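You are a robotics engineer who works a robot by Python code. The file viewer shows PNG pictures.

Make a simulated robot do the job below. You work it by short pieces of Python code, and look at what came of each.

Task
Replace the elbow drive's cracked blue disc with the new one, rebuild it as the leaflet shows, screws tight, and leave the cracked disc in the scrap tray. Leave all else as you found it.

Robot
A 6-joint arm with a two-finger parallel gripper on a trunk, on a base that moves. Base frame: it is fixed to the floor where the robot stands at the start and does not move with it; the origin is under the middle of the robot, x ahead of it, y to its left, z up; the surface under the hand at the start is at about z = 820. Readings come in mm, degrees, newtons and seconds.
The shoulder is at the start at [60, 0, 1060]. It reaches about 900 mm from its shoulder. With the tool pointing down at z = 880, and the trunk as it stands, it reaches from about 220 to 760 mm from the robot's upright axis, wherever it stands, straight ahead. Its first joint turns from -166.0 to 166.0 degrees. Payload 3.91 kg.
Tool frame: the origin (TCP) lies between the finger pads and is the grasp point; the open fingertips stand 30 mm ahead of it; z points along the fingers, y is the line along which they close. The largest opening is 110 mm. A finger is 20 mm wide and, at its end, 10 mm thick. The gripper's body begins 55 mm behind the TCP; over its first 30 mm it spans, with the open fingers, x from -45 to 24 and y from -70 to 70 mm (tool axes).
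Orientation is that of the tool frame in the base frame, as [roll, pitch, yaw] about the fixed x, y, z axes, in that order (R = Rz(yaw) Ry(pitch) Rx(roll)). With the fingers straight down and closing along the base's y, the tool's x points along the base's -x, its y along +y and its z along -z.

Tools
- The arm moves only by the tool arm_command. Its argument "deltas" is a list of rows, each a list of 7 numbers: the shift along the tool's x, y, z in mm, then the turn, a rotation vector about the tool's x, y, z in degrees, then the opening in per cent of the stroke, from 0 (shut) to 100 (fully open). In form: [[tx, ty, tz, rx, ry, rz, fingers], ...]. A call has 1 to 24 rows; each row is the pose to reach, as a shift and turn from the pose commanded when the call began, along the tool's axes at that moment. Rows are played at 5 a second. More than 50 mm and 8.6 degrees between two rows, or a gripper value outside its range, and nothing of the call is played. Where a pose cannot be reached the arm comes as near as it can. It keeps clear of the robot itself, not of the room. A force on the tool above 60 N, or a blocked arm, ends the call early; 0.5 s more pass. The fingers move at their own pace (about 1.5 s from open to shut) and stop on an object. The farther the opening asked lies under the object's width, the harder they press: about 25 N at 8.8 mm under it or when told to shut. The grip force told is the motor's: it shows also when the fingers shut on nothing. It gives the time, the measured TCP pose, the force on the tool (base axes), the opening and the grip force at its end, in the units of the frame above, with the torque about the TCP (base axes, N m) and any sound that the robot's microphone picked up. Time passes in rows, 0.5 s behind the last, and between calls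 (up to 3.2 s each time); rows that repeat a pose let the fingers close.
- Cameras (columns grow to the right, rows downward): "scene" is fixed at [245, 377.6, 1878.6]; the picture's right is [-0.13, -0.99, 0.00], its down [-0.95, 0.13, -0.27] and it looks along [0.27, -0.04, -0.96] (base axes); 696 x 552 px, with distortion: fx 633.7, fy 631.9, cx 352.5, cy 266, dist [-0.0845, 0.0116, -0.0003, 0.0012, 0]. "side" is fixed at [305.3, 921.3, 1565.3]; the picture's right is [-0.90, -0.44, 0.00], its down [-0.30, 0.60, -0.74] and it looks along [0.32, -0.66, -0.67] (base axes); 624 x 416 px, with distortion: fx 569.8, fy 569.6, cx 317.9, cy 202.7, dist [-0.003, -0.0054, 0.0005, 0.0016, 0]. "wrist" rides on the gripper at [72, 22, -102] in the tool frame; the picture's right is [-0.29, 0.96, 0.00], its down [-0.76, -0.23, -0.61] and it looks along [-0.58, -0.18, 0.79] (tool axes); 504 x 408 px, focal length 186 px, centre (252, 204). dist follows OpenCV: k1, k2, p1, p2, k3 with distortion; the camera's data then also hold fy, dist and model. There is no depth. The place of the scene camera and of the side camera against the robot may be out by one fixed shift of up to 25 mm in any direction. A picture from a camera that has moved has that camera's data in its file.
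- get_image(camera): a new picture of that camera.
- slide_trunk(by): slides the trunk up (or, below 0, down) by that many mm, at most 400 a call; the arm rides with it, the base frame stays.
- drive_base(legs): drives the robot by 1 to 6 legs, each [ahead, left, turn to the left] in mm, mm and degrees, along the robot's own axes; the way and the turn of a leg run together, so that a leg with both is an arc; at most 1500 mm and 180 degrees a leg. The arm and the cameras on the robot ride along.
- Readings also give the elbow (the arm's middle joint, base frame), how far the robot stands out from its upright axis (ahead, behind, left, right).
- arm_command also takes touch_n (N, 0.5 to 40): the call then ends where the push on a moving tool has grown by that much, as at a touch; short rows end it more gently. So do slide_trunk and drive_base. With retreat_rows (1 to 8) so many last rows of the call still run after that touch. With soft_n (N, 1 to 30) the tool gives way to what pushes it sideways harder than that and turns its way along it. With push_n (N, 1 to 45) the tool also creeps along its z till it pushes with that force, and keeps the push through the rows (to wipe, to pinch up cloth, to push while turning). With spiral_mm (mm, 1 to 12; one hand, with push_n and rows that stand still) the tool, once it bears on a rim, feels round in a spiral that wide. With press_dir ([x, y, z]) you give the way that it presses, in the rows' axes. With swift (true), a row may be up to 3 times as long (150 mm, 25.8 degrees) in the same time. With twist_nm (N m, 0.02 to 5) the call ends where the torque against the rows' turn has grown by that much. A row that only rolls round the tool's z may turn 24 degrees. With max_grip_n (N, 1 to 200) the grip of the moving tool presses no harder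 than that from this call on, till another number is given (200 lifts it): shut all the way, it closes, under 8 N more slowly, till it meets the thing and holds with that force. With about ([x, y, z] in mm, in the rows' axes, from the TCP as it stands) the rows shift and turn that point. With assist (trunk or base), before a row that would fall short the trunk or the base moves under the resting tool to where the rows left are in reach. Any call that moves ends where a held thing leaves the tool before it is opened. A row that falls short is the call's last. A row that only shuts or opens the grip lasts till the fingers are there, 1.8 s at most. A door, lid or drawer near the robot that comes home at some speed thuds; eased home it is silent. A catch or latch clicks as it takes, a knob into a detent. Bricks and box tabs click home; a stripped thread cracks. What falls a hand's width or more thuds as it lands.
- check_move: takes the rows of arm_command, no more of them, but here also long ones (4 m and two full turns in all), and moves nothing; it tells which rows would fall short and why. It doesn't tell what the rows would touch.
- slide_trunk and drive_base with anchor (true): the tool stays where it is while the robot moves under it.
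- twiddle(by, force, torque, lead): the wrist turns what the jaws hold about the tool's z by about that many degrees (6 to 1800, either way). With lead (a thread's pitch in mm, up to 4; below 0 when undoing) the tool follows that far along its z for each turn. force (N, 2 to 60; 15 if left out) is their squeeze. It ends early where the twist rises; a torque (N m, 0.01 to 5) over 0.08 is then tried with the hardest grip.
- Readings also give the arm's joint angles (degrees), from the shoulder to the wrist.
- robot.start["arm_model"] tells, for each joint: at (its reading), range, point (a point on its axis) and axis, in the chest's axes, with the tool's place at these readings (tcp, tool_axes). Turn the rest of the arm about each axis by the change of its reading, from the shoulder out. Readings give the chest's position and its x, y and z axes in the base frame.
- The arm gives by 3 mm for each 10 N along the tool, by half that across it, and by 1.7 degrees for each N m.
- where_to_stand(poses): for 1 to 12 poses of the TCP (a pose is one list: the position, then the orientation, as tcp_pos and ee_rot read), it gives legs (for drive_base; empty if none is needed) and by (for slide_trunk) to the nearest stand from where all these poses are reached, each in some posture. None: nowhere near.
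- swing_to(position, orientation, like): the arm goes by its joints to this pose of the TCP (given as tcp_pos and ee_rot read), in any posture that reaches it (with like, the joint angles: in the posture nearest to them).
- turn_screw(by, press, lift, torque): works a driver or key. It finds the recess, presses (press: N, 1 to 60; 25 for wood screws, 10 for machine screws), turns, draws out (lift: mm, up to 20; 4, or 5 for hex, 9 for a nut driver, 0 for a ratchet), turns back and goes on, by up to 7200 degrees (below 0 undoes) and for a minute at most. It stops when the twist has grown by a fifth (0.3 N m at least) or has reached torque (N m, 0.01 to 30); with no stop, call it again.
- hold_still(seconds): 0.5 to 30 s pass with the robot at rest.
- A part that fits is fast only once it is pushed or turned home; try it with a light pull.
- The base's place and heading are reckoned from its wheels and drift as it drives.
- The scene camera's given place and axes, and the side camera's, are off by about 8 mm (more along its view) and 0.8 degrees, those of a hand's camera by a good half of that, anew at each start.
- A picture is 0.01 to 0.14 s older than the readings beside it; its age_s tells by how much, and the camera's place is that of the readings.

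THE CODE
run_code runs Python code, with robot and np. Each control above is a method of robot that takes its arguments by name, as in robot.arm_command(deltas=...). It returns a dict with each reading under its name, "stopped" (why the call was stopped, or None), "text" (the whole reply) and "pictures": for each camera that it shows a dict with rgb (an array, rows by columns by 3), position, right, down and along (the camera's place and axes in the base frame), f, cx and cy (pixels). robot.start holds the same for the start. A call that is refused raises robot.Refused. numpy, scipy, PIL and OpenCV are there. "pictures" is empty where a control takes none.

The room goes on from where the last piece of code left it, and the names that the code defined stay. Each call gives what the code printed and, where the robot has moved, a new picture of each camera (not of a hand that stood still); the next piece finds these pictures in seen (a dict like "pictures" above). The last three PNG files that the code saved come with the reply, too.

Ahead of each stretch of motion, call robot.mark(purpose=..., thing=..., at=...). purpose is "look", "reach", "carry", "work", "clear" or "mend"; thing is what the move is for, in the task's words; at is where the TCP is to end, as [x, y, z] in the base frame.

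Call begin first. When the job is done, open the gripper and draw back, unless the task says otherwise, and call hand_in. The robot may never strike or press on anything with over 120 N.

Request:
begin()

```text
The code runs in /workdir/runs/start0.
t: 0.0
tcp_pos: [396.3, 37.9, 1140.3]
ee_rot: [180.0, 0.0, 179.9]
force: [0.3, -0.6, 0.1]
wrist_torque: [-0.02, 0.03, 0.01]
finger_gap: 109.8
finger_force: 0.0
joint angles: [-6.3, 6.3, 0.0, 92.2, 0.0, 81.6, 6.3]
elbow: [71.4, -0.7, 1423.1]
trunk travel left (down, up): [-500.0, 90.0]
robot x, y, heading: [3.1, 4.0, -0.1]
stands out: [441.0, 296.0, 296.0, 296.0]
chest position: [-0.7, 0.6, 1059.5]
chest axes: [[1.0, 0.0, -0.0003], [0.0, 1.0, -0.0005], [0.0003, 0.0005, 1.0]]
at 0 s; pictures: scene, wrist, side
```

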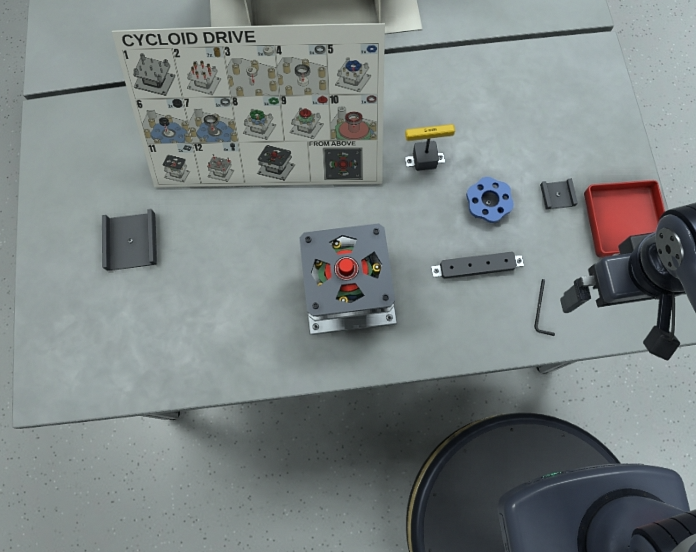

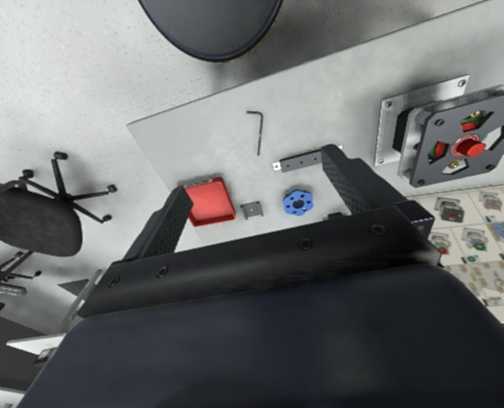

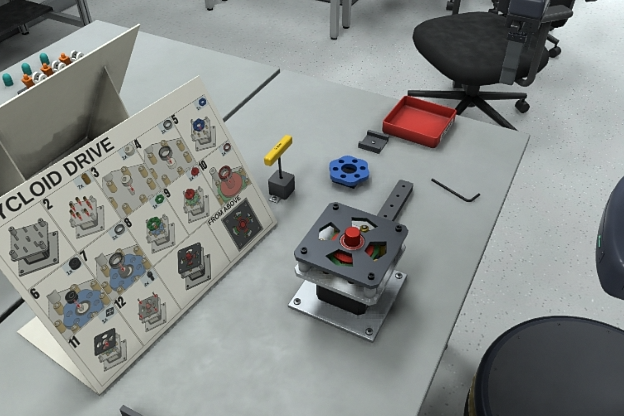

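```python
import numpy as np, cv2
from PIL import Image
print(robot.start.keys())
for k,v in robot.start.items():
    if k not in('pictures','text'): print(k,v)
P=robot.start['pictures']
for c in P:
    print(c,{k:(v if k!='rgb' else v.shape) for k,v in P[c].items()})
def crop(im,x0,y0,x1,y1,s,name):
    a=im[y0:y1,x0:x1]
    a=cv2.resize(a,None,fx=s,fy=s,interpolation=cv2.INTER_CUBIC)
    Image.fromarray(a).save(name)
crop(P['scene']['rgb'],105,15,395,195,5,'a.png')
crop(P['side']['rgb'],0,70,290,400,4,'b.png')
crop(P['scene']['rgb'],280,110,680,350,4,'c.png')
```

```text
dict_keys(['stopped', 'text', 't', 'tcp_pos', 'ee_rot', 'force', 'wrist_torque', 'finger_gap', 'finger_force', 'joint angles', 'elbow', 'trunk travel left (down, up)', 'robot x, y, heading', 'stands out', 'chest position', 'chest axes', 'pictures', 'arm_model'])
stopped None
t 0.0
tcp_pos [396.3, 37.9, 1140.3]
ee_rot [180.0, 0.0, 179.9]
force [0.3, -0.6, 0.1]
wrist_torque [-0.02, 0.03, 0.01]
finger_gap 109.8
finger_force 0.0
joint angles [-6.3, 6.3, 0.0, 92.2, 0.0, 81.6, 6.3]
elbow [71.4, -0.7, 1423.1]
trunk travel left (down, up) [-500.0, 90.0]
robot x, y, heading [3.1, 4.0, -0.1]
stands out [441.0, 296.0, 296.0, 296.0]
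chest position [-0.7, 0.6, 1059.5]
chest axes [[1.0, 0.0, -0.0003], [0.0, 1.0, -0.0005], [0.0003, 0.0005, 1.0]]
arm_model {'at': [-6.32, 6.26, 0.0, 92.18, 0.0, 81.56, 6.31], 'range': [[-164.0, 164.0], [-84.0, 118.0], [0.0, 0.0], [2.0, 152.0], [-164.0, 164.0], [-115.0, 115.0], [-172.0, 172.0]], 'point': [[59.8, -0.5, -165.5], [59.7, -0.5, 0.2], [71.5, 0.7, 108.7], [69.4, 0.4, 365.3], [170.8, 11.6, 319.9], [395.4, 36.5, 286.4], [395.4, 36.5, 216.4]], 'axis': [[0.0003, 0.0005, -1.0], [-0.1101, 0.9939, 0.0005], [0.0, 0.0, 0.0], [-0.1101, 0.9939, 0.0005], [0.9832, 0.1089, -0.1464], [-0.1101, 0.9939, 0.0004], [0.0003, 0.0005, -1.0]], 'slides': [False, False, False, False, False, False, False], 'tcp': [395.5, 36.6, 81.4], 'tool_axes': [[-1.0, -0.0002, -0.0003], [-0.0002, 1.0, 0.0005], [0.0003, 0.0005, -1.0]]}
scene {'position': array([ 245. ,  377.6, 1878.6]), 'right': array([-0.1321, -0.9912,  0.    ]), 'down': array([-0.9535,  0.1271, -0.2733]), 'along': array([ 0.2709, -0.0361, -0.9619]), 'f': 633.7, 'cx': 352.5, 'cy': 266.0, 'fy': 631.9, 'dist': array([-0.0845,  0.0116, -0.0003,  0.0012,  0.    ]), 'model': 'radial', 'age_s': 0.14, 'rgb': (552, 696, 3)}
wrist {'position': array([ 325.1,   58.5, 1243.4]), 'right': array([ 2.896e-01,  9.571e-01, -2.000e-04]), 'down': array([ 0.7607, -0.2301,  0.6069]), 'along': array([ 0.5809, -0.1759, -0.7948]), 'f': 186.2, 'cx': 252.0, 'cy': 204.0, 'age_s': 0.128, 'rgb': (408, 504, 3)}
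side {'position': array([ 305.3,  921.3, 1565.3]), 'right': array([-0.8984, -0.4392,  0.    ]), 'down': array([-0.2957,  0.6048, -0.7394]), 'along': array([ 0.3248, -0.6643, -0.6732]), 'f': 569.8, 'cx': 317.9, 'cy': 202.7, 'fy': 569.6, 'dist': array([-0.003 , -0.0054,  0.0005,  0.0016,  0.    ]), 'model': 'radial', 'age_s': 0.137, 'rgb': (416, 624, 3)}
at 0 s; pictures: a.png, b.png, c.png
```

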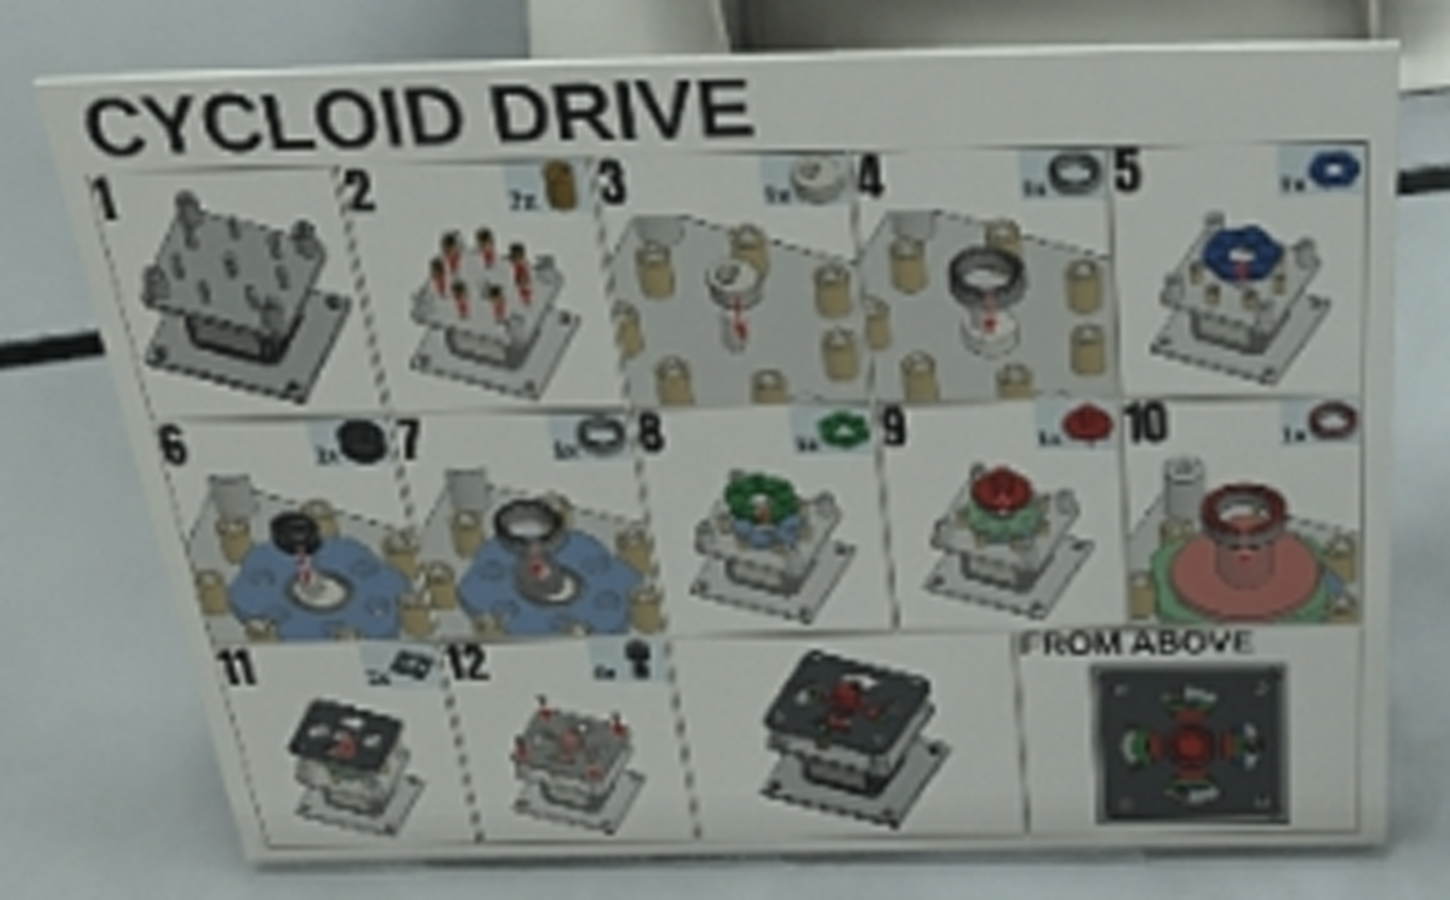

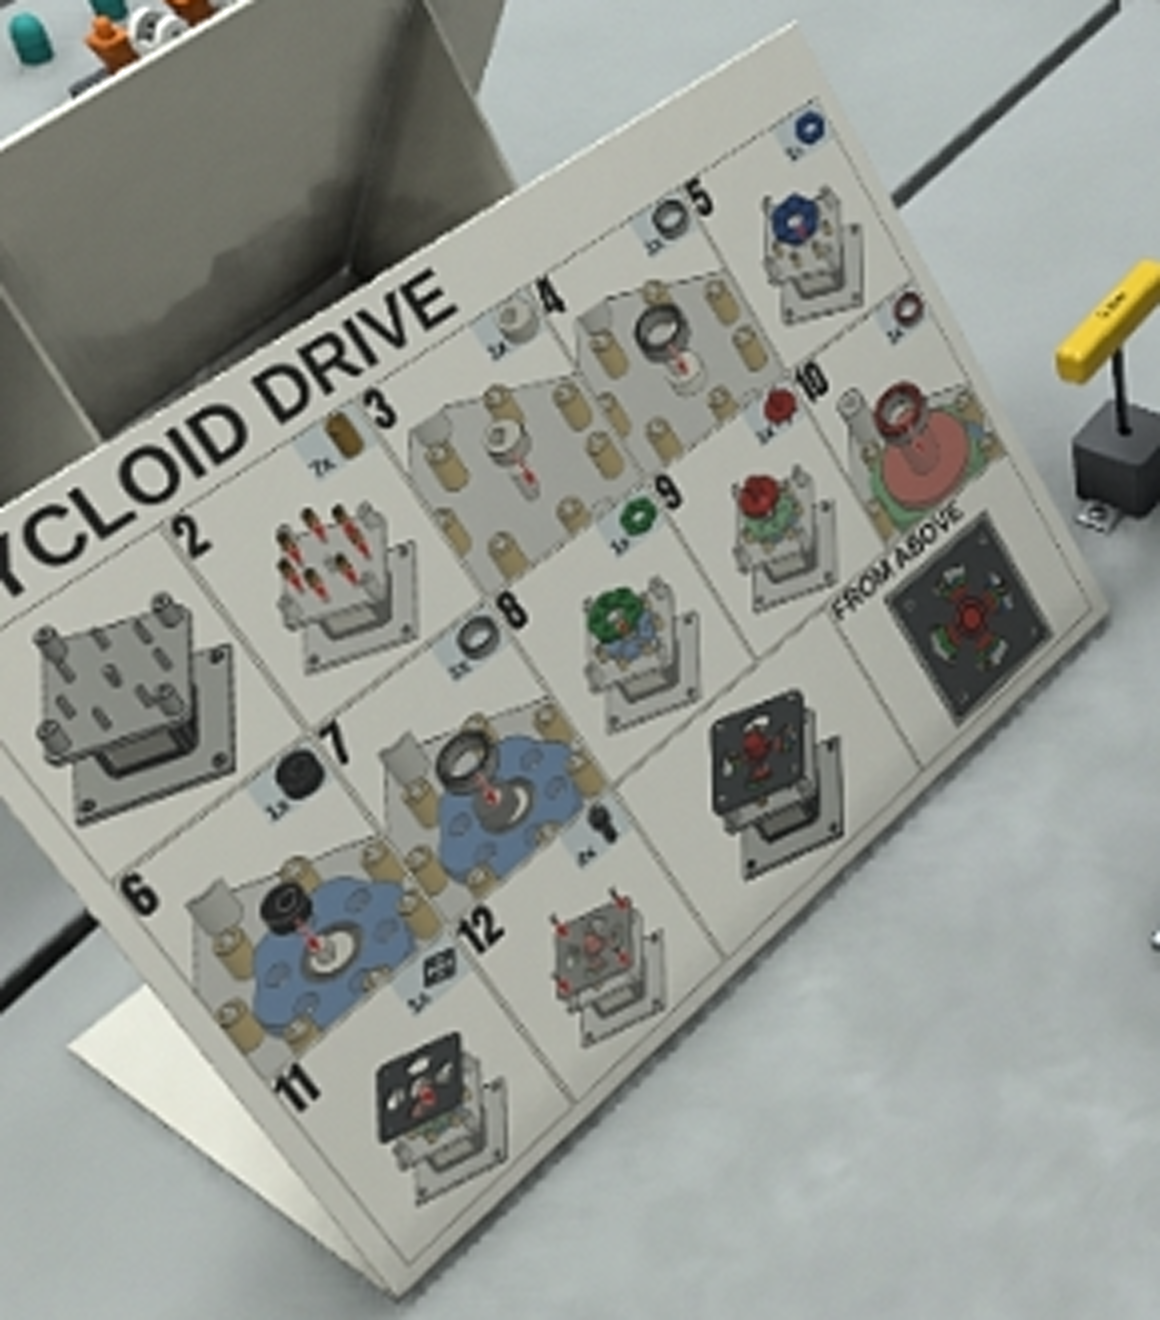

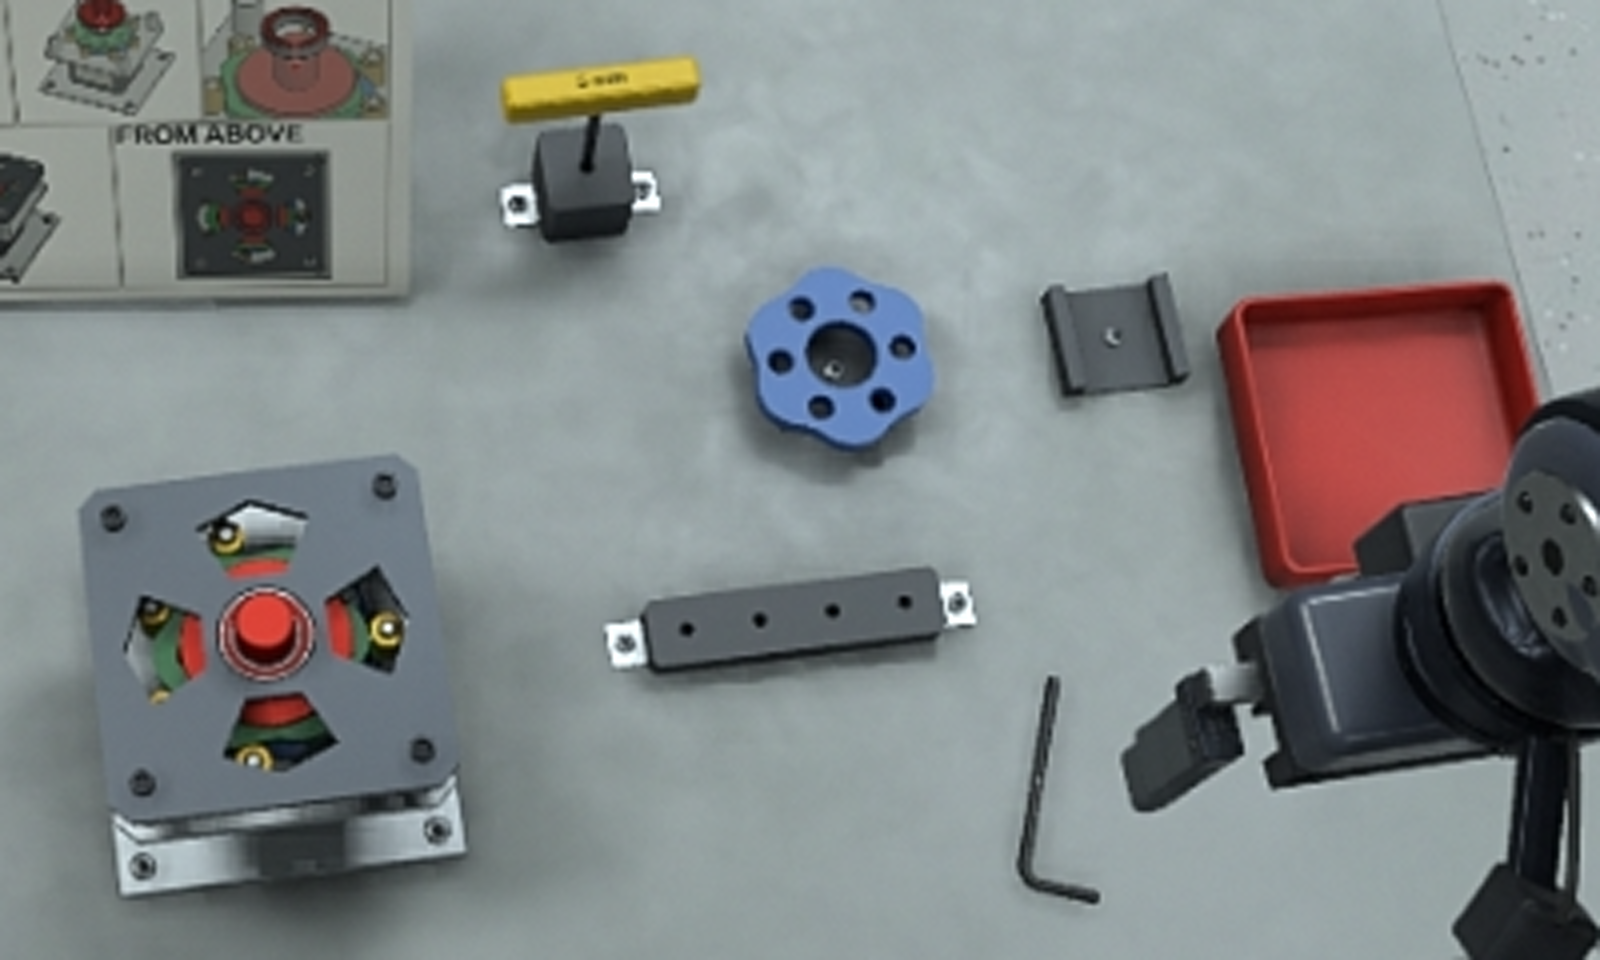

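```python
from scipy.spatial.transform import Rotation as Rot
def getimg(c):
    r=robot.get_image(camera=c)
    return r['pictures'][c]
def avgimg(c,n=6):
    ps=[getimg(c) for i in range(n)]
    p=dict(ps[-1]); p['rgb']=np.clip(np.mean([q['rgb'].astype(float) for q in ps],0)+.5,0,255).astype(np.uint8)
    print('noise',np.std(ps[0]['rgb'].astype(float)-ps[-1]['rgb']))
    return p
S0=avgimg('scene'); D0=avgimg('side'); W0=avgimg('wrist')
def crop(im,x0,y0,x1,y1,s,name,gamma=1.0):
    a=im[y0:y1,x0:x1]
    a=cv2.resize(a,None,fx=s,fy=s,interpolation=cv2.INTER_LANCZOS4)
    if gamma!=1: a=(255*(a/255.)**gamma).astype(np.uint8)
    Image.fromarray(a).save(name)
crop(S0['rgb'],290,215,410,340,10,'a.png',.8)
crop(D0['rgb'],275,170,425,350,8,'b.png',.8)
crop(D0['rgb'],250,85,490,225,6,'c.png',.8)
```

```text
noise 1.0821445383034072
noise 1.1218873730851846
noise 2.4509631395884646
at 0 s; pictures: a.png, b.png, c.png
```

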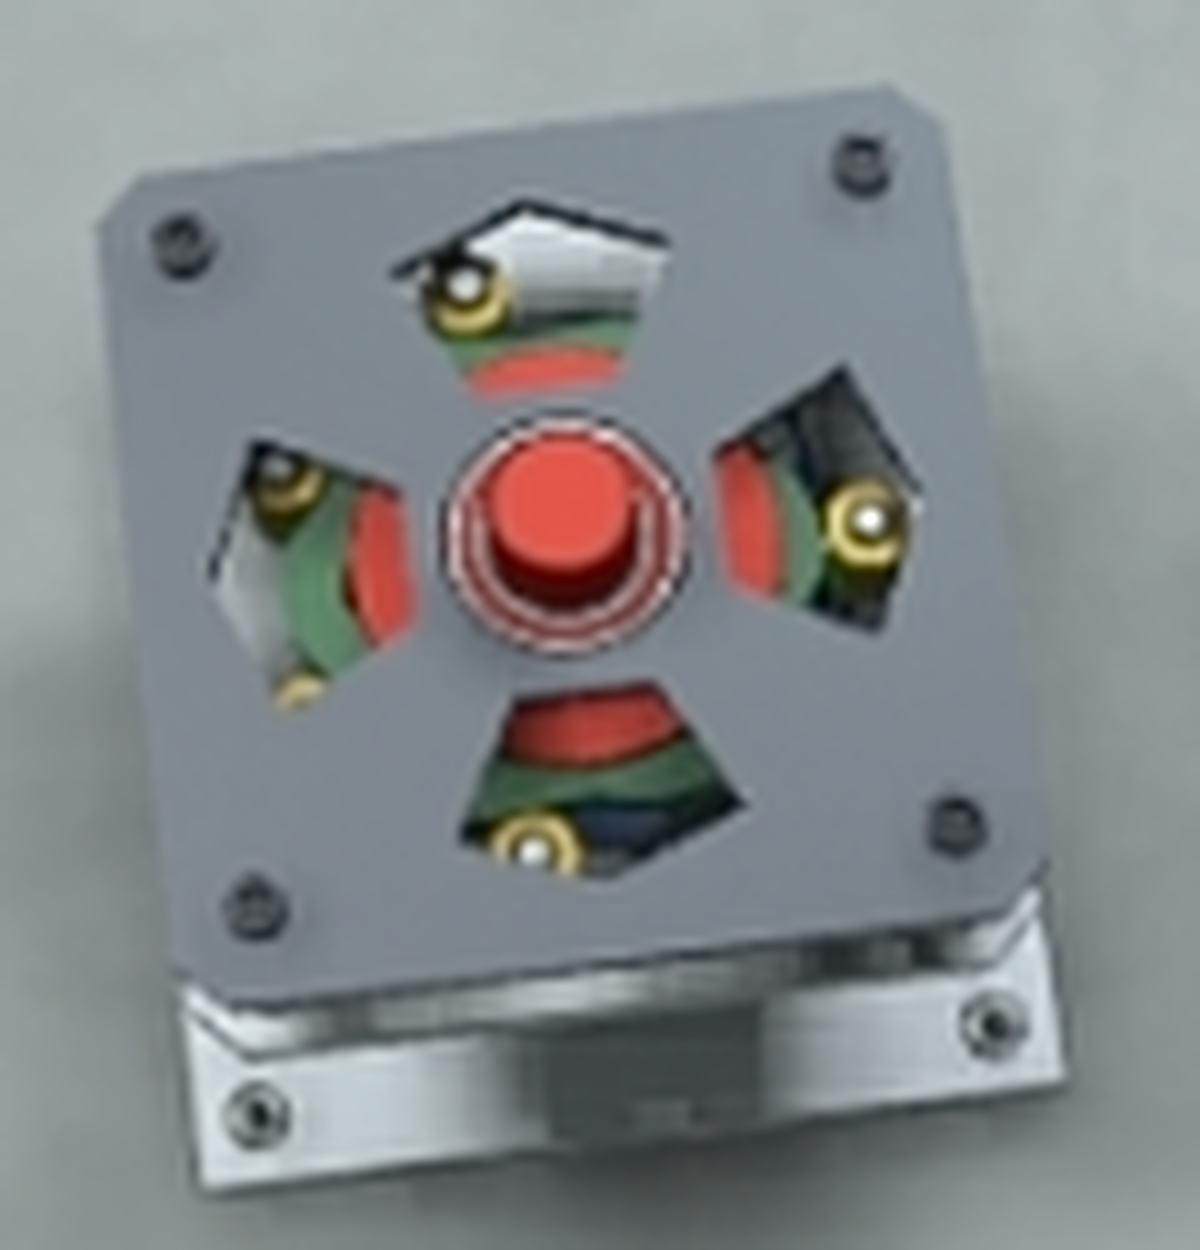

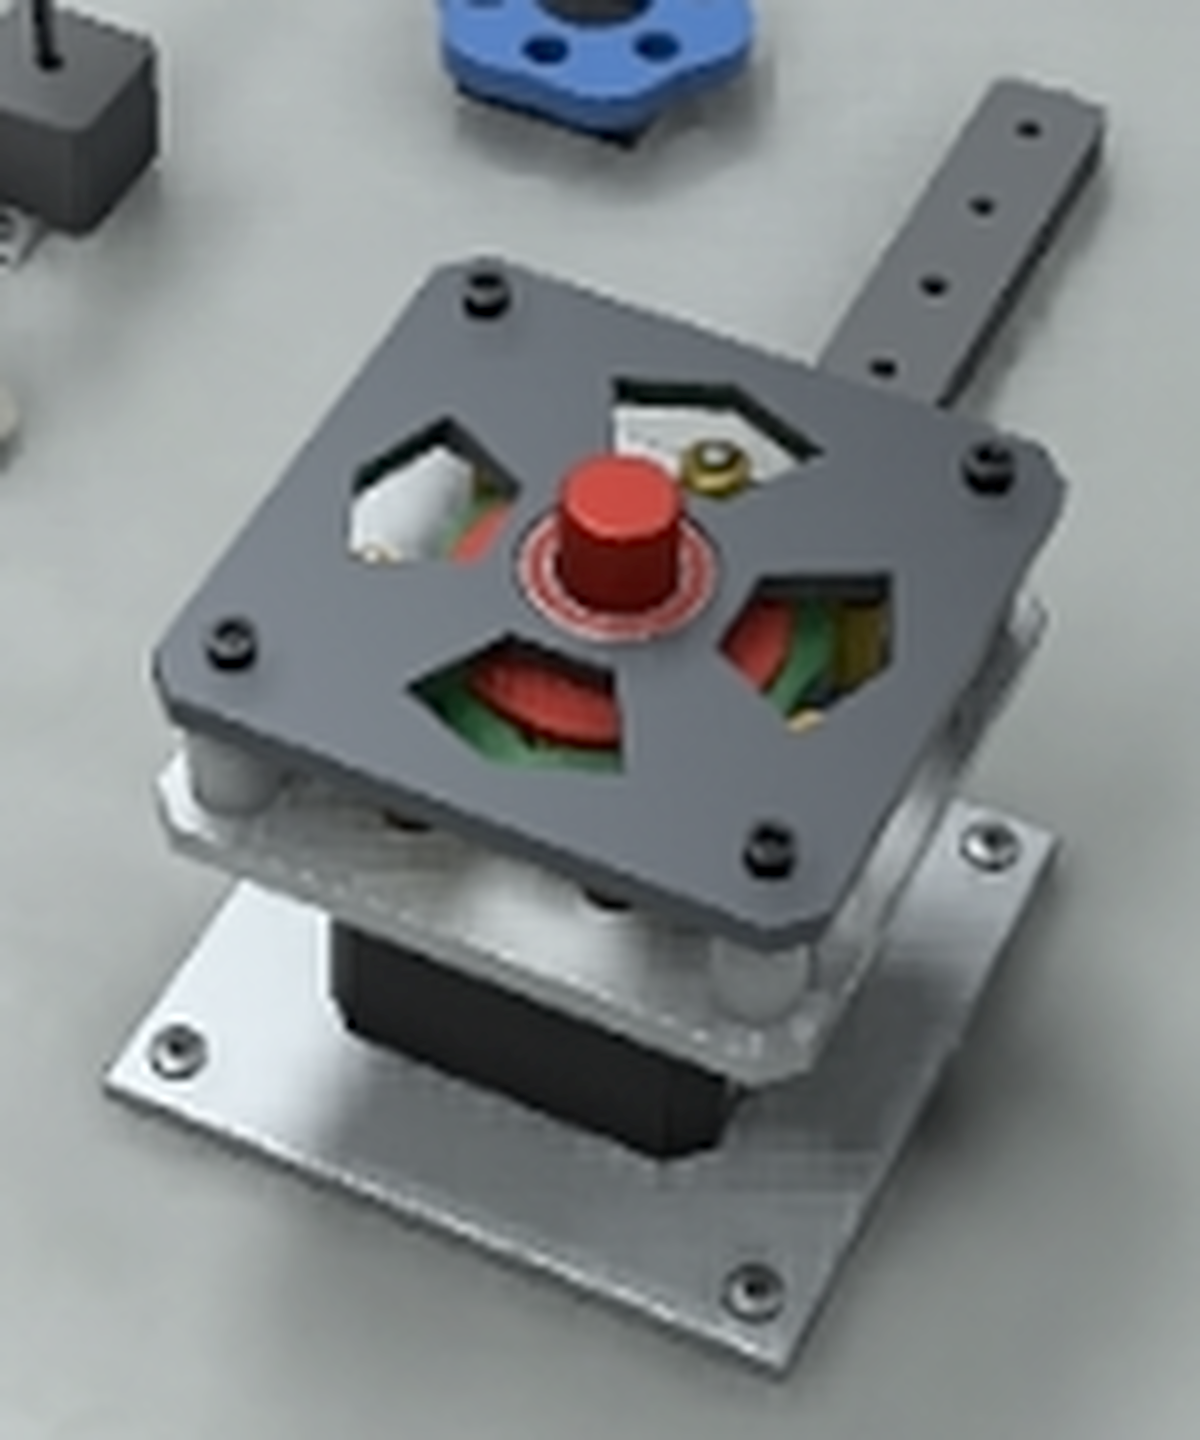

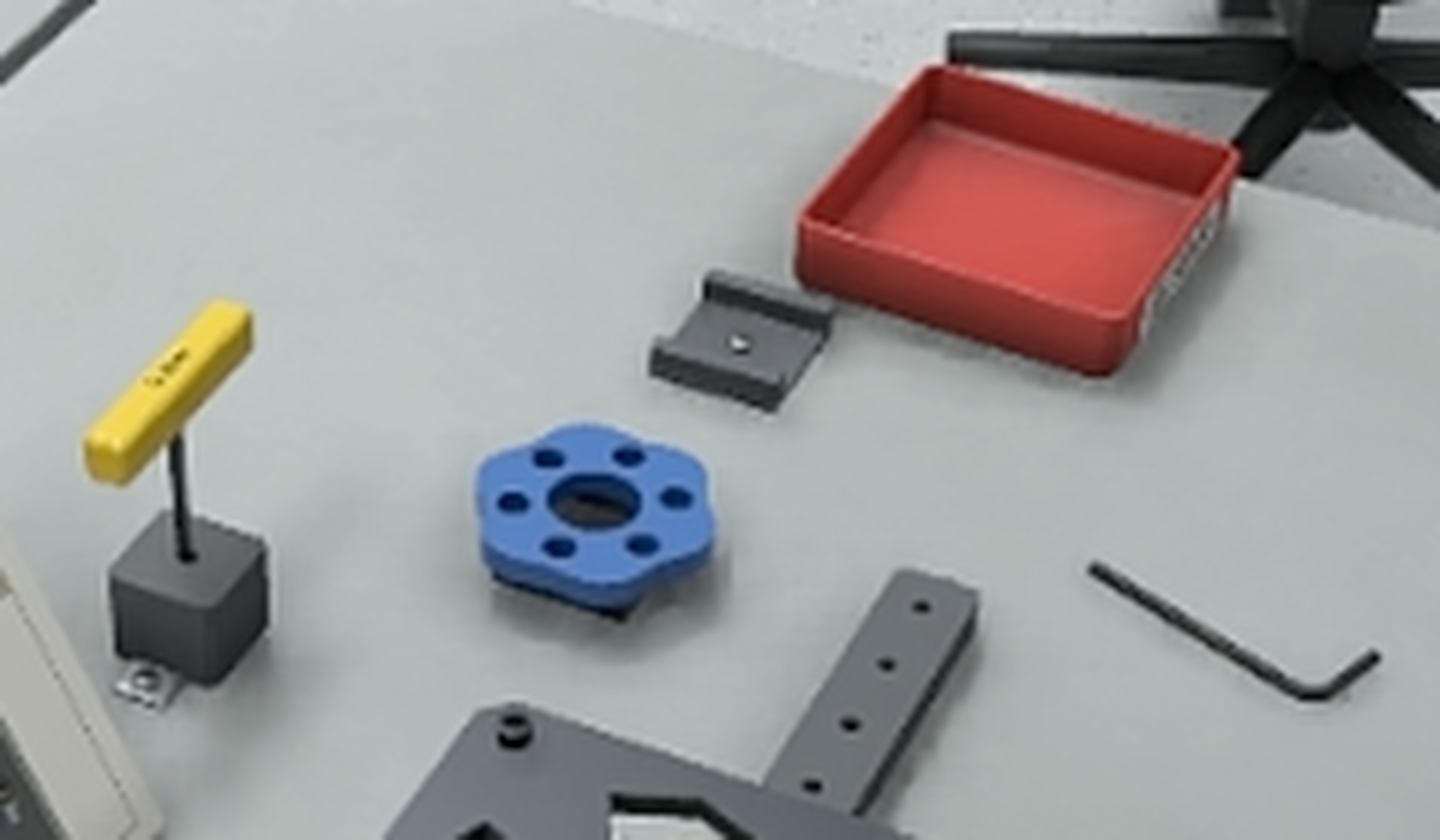

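```python
def ray(p,u,v):
    K=np.array([[p['f'],0,p['cx']],[0,p.get('fy',p['f']),p['cy']],[0,0,1.]])
    d=np.array(p.get('dist',np.zeros(5)),float)
    x,y=cv2.undistortPoints(np.array([[[u,v]]],float),K,d)[0,0]
    r=np.array(p['right'])*x+np.array(p['down'])*y+np.array(p['along'])
    return np.array(p['position'],float),r/np.linalg.norm(r)
def proj(p,X):
    X=np.atleast_2d(np.array(X,float))-np.array(p['position'])
    c=np.stack([X@np.array(p['right']),X@np.array(p['down']),X@np.array(p['along'])],1)
    x=c[:,0]/c[:,2]; y=c[:,1]/c[:,2]
    k1,k2,p1,p2,k3=p.get('dist',np.zeros(5)); r2=x*x+y*y
    s=1+k1*r2+k2*r2*r2+k3*r2**3
    xd=x*s+2*p1*x*y+p2*(r2+2*x*x); yd=y*s+p1*(r2+2*y*y)+2*p2*x*y
    return np.stack([p['f']*xd+p['cx'],p.get('fy',p['f'])*yd+p['cy']],1)
def onz(p,u,v,z):
    o,r=ray(p,u,v); return o+r*(z-o[2])/r[2]
def tri(obs):
    A=np.zeros((3,3));b=np.zeros(3);R=[]
    for p,u,v in obs:
        o,r=ray(p,u,v);M=np.eye(3)-np.outer(r,r);A+=M;b+=M@o;R.append((o,M))
    X=np.linalg.solve(A,b)
    return X,[round(float(np.linalg.norm(M@(X-o))),2) for o,M in R]
def c2p(x,y,x0,y0,s): return (x0+(x+.5)/s-.5,y0+(y+.5)/s-.5)
np.set_printoptions(precision=2,suppress=True,linewidth=160)
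sa=lambda x,y:c2p(x,y,290,215,10); sb=lambda x,y:c2p(x,y,275,170,8)
pts={'sFL':((183,243),(232,638)),'sFR':((862,163),(486,289)),'sNR':((957,823),(989,463)),'sNL':((256,907),(770,846)),'hub':((563,502),(620,495)),
'bNL':((258,1113),(754,1290)),'bNR':((994,1023),(990,843))}
for k,(a,b) in pts.items():
    print(k,tri([(S0,*sa(*a)),(D0,*sb(*b))]))
# leaflet rectification
def rect(p,src,W=1800,H=1200):
    M=cv2.getPerspectiveTransform(np.float32(src),np.float32([[0,0],[W,0],[W,H],[0,H]]))
    return cv2.warpPerspective(p['rgb'],M,(W,H),flags=cv2.INTER_LANCZOS4)
Image.fromarray(rect(S0,[(112,30.5),(384.5,23),(382,184),(154.5,187)])).save('a.png')
Image.fromarray(rect(D0,[(-75,235),(198.5,75),(277.5,223),(99.5,394.5)])).save('b.png')
crop(W0['rgb'],230,60,504,320,5,'c.png',.8)
```

```text
sFL (array([572.04, 406.71, 938.34]), [8.74, 8.74])
sFR (array([570.07, 299.3 , 939.31]), [8.06, 8.06])
sNR (array([462.63, 299.49, 937.41]), [7.54, 7.54])
sNL (array([464.36, 407.19, 935.77]), [7.84, 7.84])
hub (array([517.6 , 353.19, 952.33]), [8.14, 8.14])
bNL (array([456.14, 414.68, 814.76]), [8.28, 8.28])
bNR (array([454.2 , 288.19, 816.63]), [7.76, 7.76])
at 0 s; pictures: a.png, b.png, c.png
```

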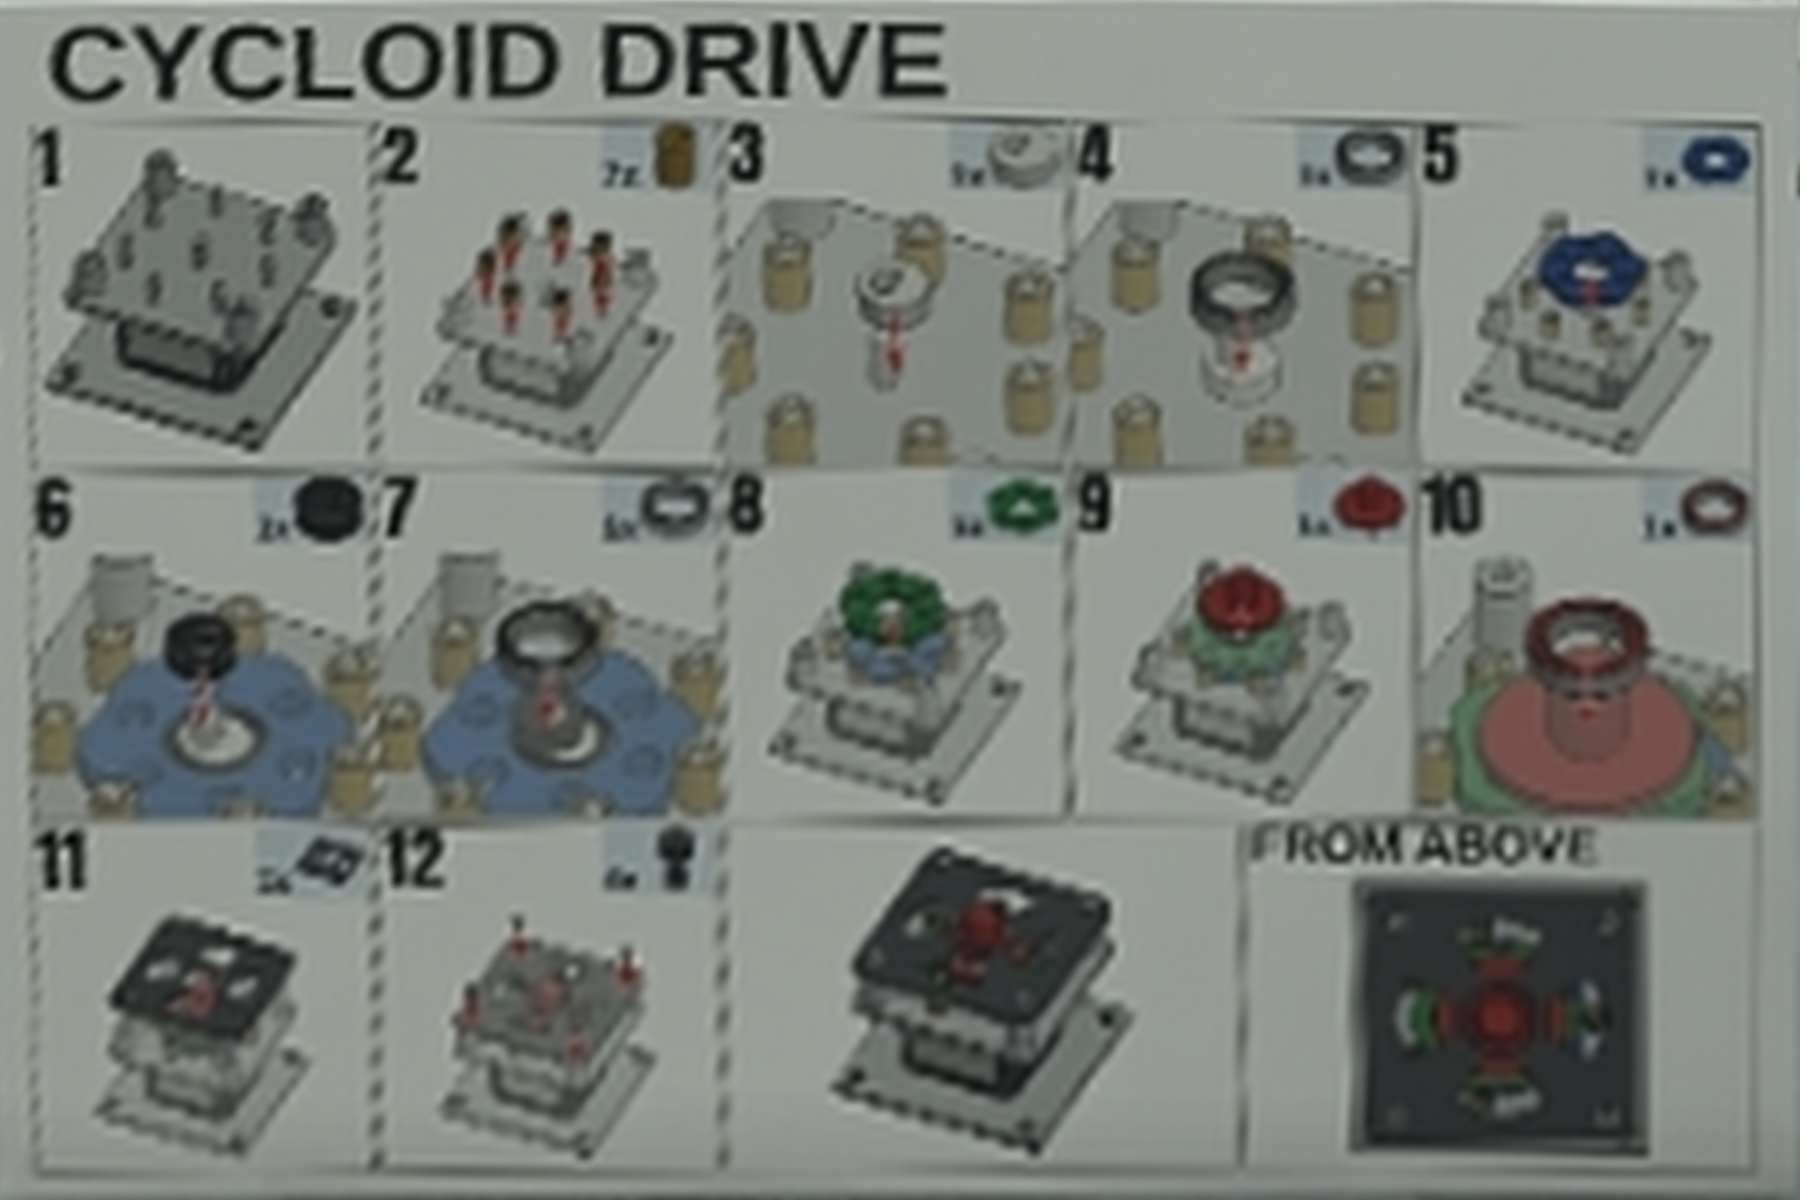

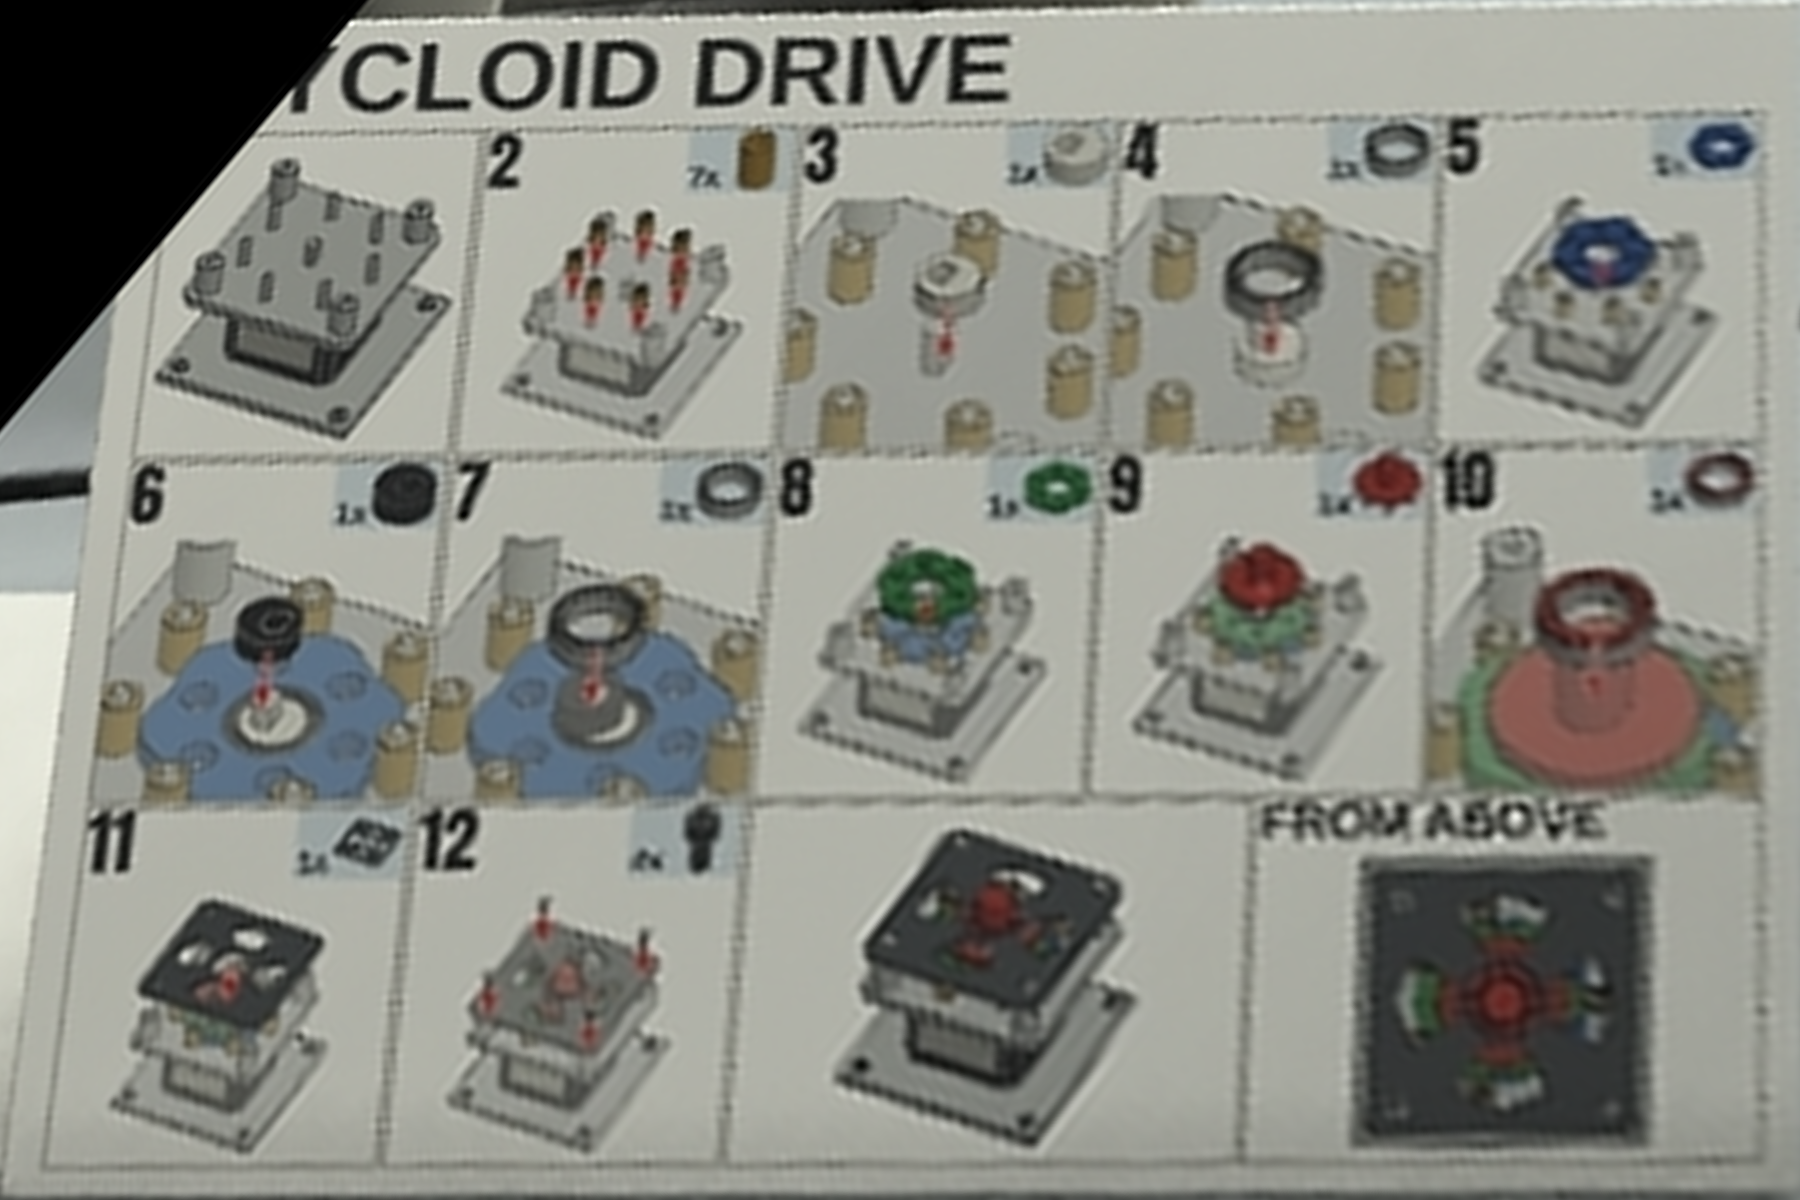

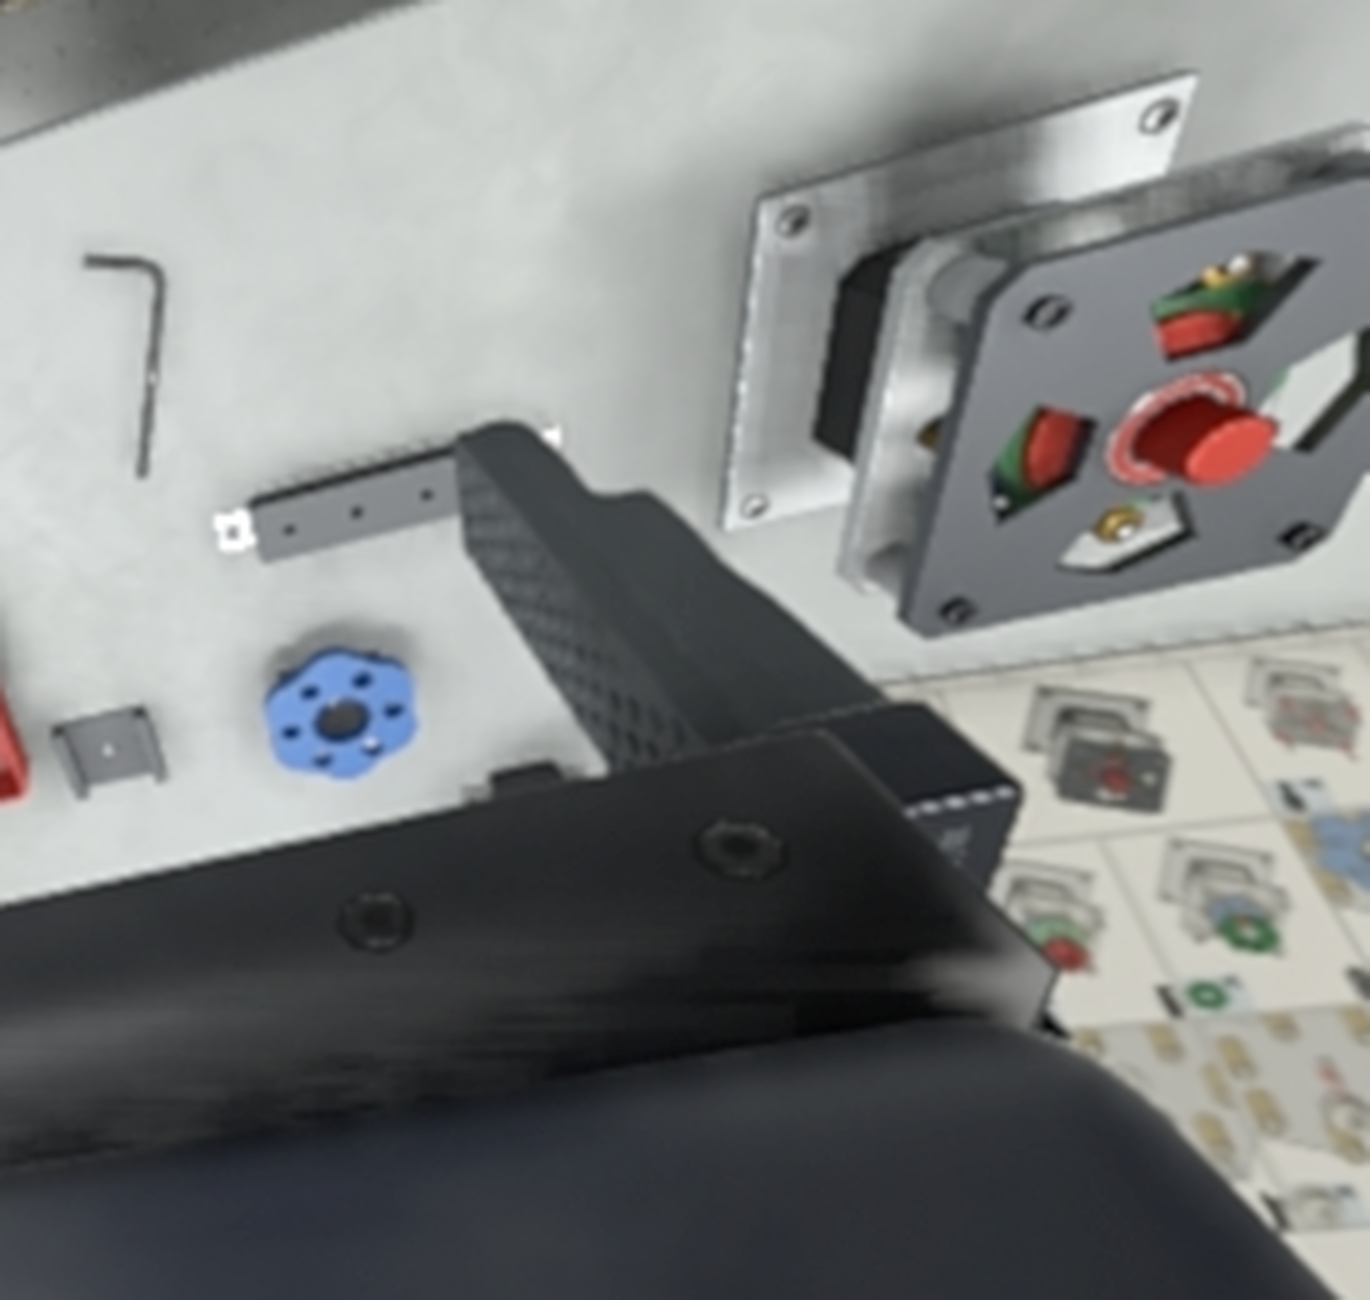

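```python
def blob(p,u,v,r=3.5,dark=True,it=4,ch=None):
    g=p['rgb'].astype(float); g=g.mean(2) if ch is None else g[...,ch]
    for i in range(it):
        x0,y0=int(round(u)),int(round(v)); R=int(r+3)
        ys,xs=np.mgrid[y0-R:y0+R+1,x0-R:x0+R+1]
        a=g[y0-R:y0+R+1,x0-R:x0+R+1]
        d=np.hypot(xs-u,ys-v)
        bg=np.median(a[(d>r)&(d<r+1.5)])
        w=(bg-a) if dark else (a-bg)
        w=np.clip(w,0,None)*np.clip(r+.5-d,0,1)
        w=np.clip(w-0.25*w.max(),0,None)
        u=(w*xs).sum()/w.sum(); v=(w*ys).sum()/w.sum()
    return u,v
sc=lambda x,y:c2p(x,y,280,110,4); dc=lambda x,y:c2p(x,y,250,85,6); wc=lambda x,y:c2p(x,y,230,60,5)
OBS=[] # (picname, ptname,u,v)
PICS={'S0':S0,'D0':D0,'W0':W0}
def add(pn,k,uv,r=None,dark=True):
    if r: uv=blob(PICS[pn],*uv,r=r,dark=dark)
    OBS.append((pn,k,float(uv[0]),float(uv[1])))
for k,(a,b) in pts.items():
    r=4.5 if k[0]=='s' else None
    add('S0',k,sa(*a),r); add('D0',k,sb(*b),r)
add('D0','bFL',sb(177,1050))
for k,w in {'sNR':(1047,312),'sFR':(958,610),'sFL':(1300,537)}.items(): add('W0',k,wc(*w),5)
add('W0','hub',wc(1230,447)); add('W0','bNR',wc(793,220)); add('W0','bNL',wc(1158,117)); add('W0','bFR',wc(754,506))
for i,(a,b,w) in enumerate([((687,629),(812,786),None),((760,620),(850,724),(426,495)),((832,611),(886,664),(356,512)),((905,602),(921,607),(290,529))]):
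    add('S0','r%d'%i,sc(*a),3); add('D0','r%d'%i,dc(*b),3)
    if w: add('W0','r%d'%i,wc(*w),2.5)
# new disc holes
for i,(a,b,w) in enumerate([((800,309),(513,501),(372,744)),((862,301),(548,457),(322,761)),((903,347),(628,455),(291,733)),((882,400),(676,497),(310,692)),((820,407),(643,544),(362,679)),((779,361),(559,546),(393,711))]):
    add('S0','n%d'%i,sc(*a)); add('D0','n%d'%i,dc(*b)); add('W0','n%d'%i,wc(*w))
add('S0','rest',sc(1113,337)); add('D0','rest',dc(740,343)); add('W0','rest',wc(108,750))
add('S0','rb1',sc(958,603)); add('W0','rb1',wc(233,531))
add('S0','lk0',sc(1053,679)); add('D0','lk0',dc(1094,568)); add('W0','lk0',wc(142,474))
add('S0','lk1',sc(1097,898)); add('D0','lk1',dc(1378,657)); add('W0','lk1',wc(86,260))
add('S0','kh',sc(588,167)); add('D0','kh',dc(187,556))
add('S0','kb0',sc(518,205)); add('D0','kb0',dc(146,680))
add('S0','lfTR',(384.3,23)); add('D0','lfTR',(198.3,74.8))
add('S0','lfBR',(382,184)); add('D0','lfBR',(277.3,222.7))
add('S0','lfBL',(154.3,187)); add('D0','lfBL',(99.3,394.5))
from scipy.optimize import least_squares
def adj(p,x):
    q=dict(p); A=np.stack([p['right'],p['down'],p['along']],1)
    U,_,Vt=np.linalg.svd(A);A=U@Vt
    B=A@Rot.from_rotvec(np.radians(x[3:6])).as_matrix()
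    q['position']=np.array(p['position'])+A@x[:3]
    q['right'],q['down'],q['along']=B.T
    return q
def BA0():
    names=sorted({k for _,k,_,_ in OBS if sum(o[1]==k for o in OBS)>1})
    X0=np.array([tri([(PICS[pn],u,v) for pn,kk,u,v in OBS if kk==k])[0] for k in names])
    def un(x):
        C={'S0':adj(S0,x[:6]),'D0':adj(D0,x[6:12]),'W0':adj(W0,x[12:18])}
        for c in('S0','D0'): C[c]['position']=C[c]['position']+x[18:21]
        return C,dict(zip(names,x[21:].reshape(-1,3)))
    def f(x):
        C,X=un(x); r=[]
        for pn,k,u,v in OBS:
            if k in X: r+=list((proj(C[pn],X[k])[0]-[u,v])/.35)
        r+=list(x[:12]/np.array([4,4,7,.5,.5,.5]*2))+list(x[12:18]/[2.5,2.5,3,.3,.3,.3])+list(x[18:21]/12)
        for g in (['sFL','sFR','sNR','sNL'],['r0','r1','r2','r3'],['n%d'%i for i in range(6)],['bNL','bNR']):
            z=np.array([X[k][2] for k in g]); r+=list((z-z.mean())/.2)
        r.append((X['lk0'][2]-822.5)/4)
        return np.array(r)
    s=least_squares(f,np.r_[np.zeros(21),X0.ravel()],loss='soft_l1')
    print(s.x[:21],np.sqrt(np.mean(s.fun**2)))
    return un(s.x)
C,X=BA0()
for k in X: print(k,X[k])
for nm,uv,z in [('bigrest',(130,240.5),826),('tray',(625,220),822),('edge1',(200,408),820),('edge2',(600,360),820),('Tkey',(430,132),920)]:
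    print(nm,onz(C['S0'],*uv,z))
```

```text
[-0.51 -2.03 -3.05  0.6  -0.52  0.42  0.89  1.01  3.02 -0.    0.03 -0.43 -0.05 -0.31 -0.12  0.04 -0.01  0.    8.47 -0.82  0.36] 0.42452284046129074
bNL [467.62 422.37 830.85]
bNR [465.99 297.06 830.85]
hub [528.96 359.62 961.84]
kb0 [751.84 215.25 823.7 ]
kh [751.78 185.73 854.02]
lfBL [767.78 685.74 822.34]
lfBR [713.17 271.36 822.56]
lfTR [ 860.12  254.24 1084.94]
lk0 [495.5   21.4  822.77]
lk1 [398.55  24.35 824.08]
n0 [674.05 102.4  844.6 ]
n1 [674.27  74.41 844.6 ]
n2 [650.18  61.08 844.6 ]
n3 [626.56  75.37 844.61]
n4 [626.77 102.99 844.6 ]
n5 [651.06 116.42 844.6 ]
r0 [537.03 177.92 836.43]
r1 [536.8  146.19 836.42]
r2 [536.46 114.15 836.4 ]
r3 [536.2   82.22 836.41]
rb1 [534.8   56.3  825.92]
rest [649.73 -41.86 823.81]
sFL [583.39 412.43 945.11]
sFR [581.83 305.4  945.13]
sNL [475.99 413.72 945.1 ]
sNR [474.67 306.65 945.11]
bigrest [668.25 733.19 826.  ]
tray [ 583.9  -152.26  822.  ]
edge1 [358.54 629.89 820.  ]
edge2 [344.2  -45.76 820.  ]
Tkey [754.84 186.03 920.  ]
at 0 s; pictures: none, as the robot has not moved
```

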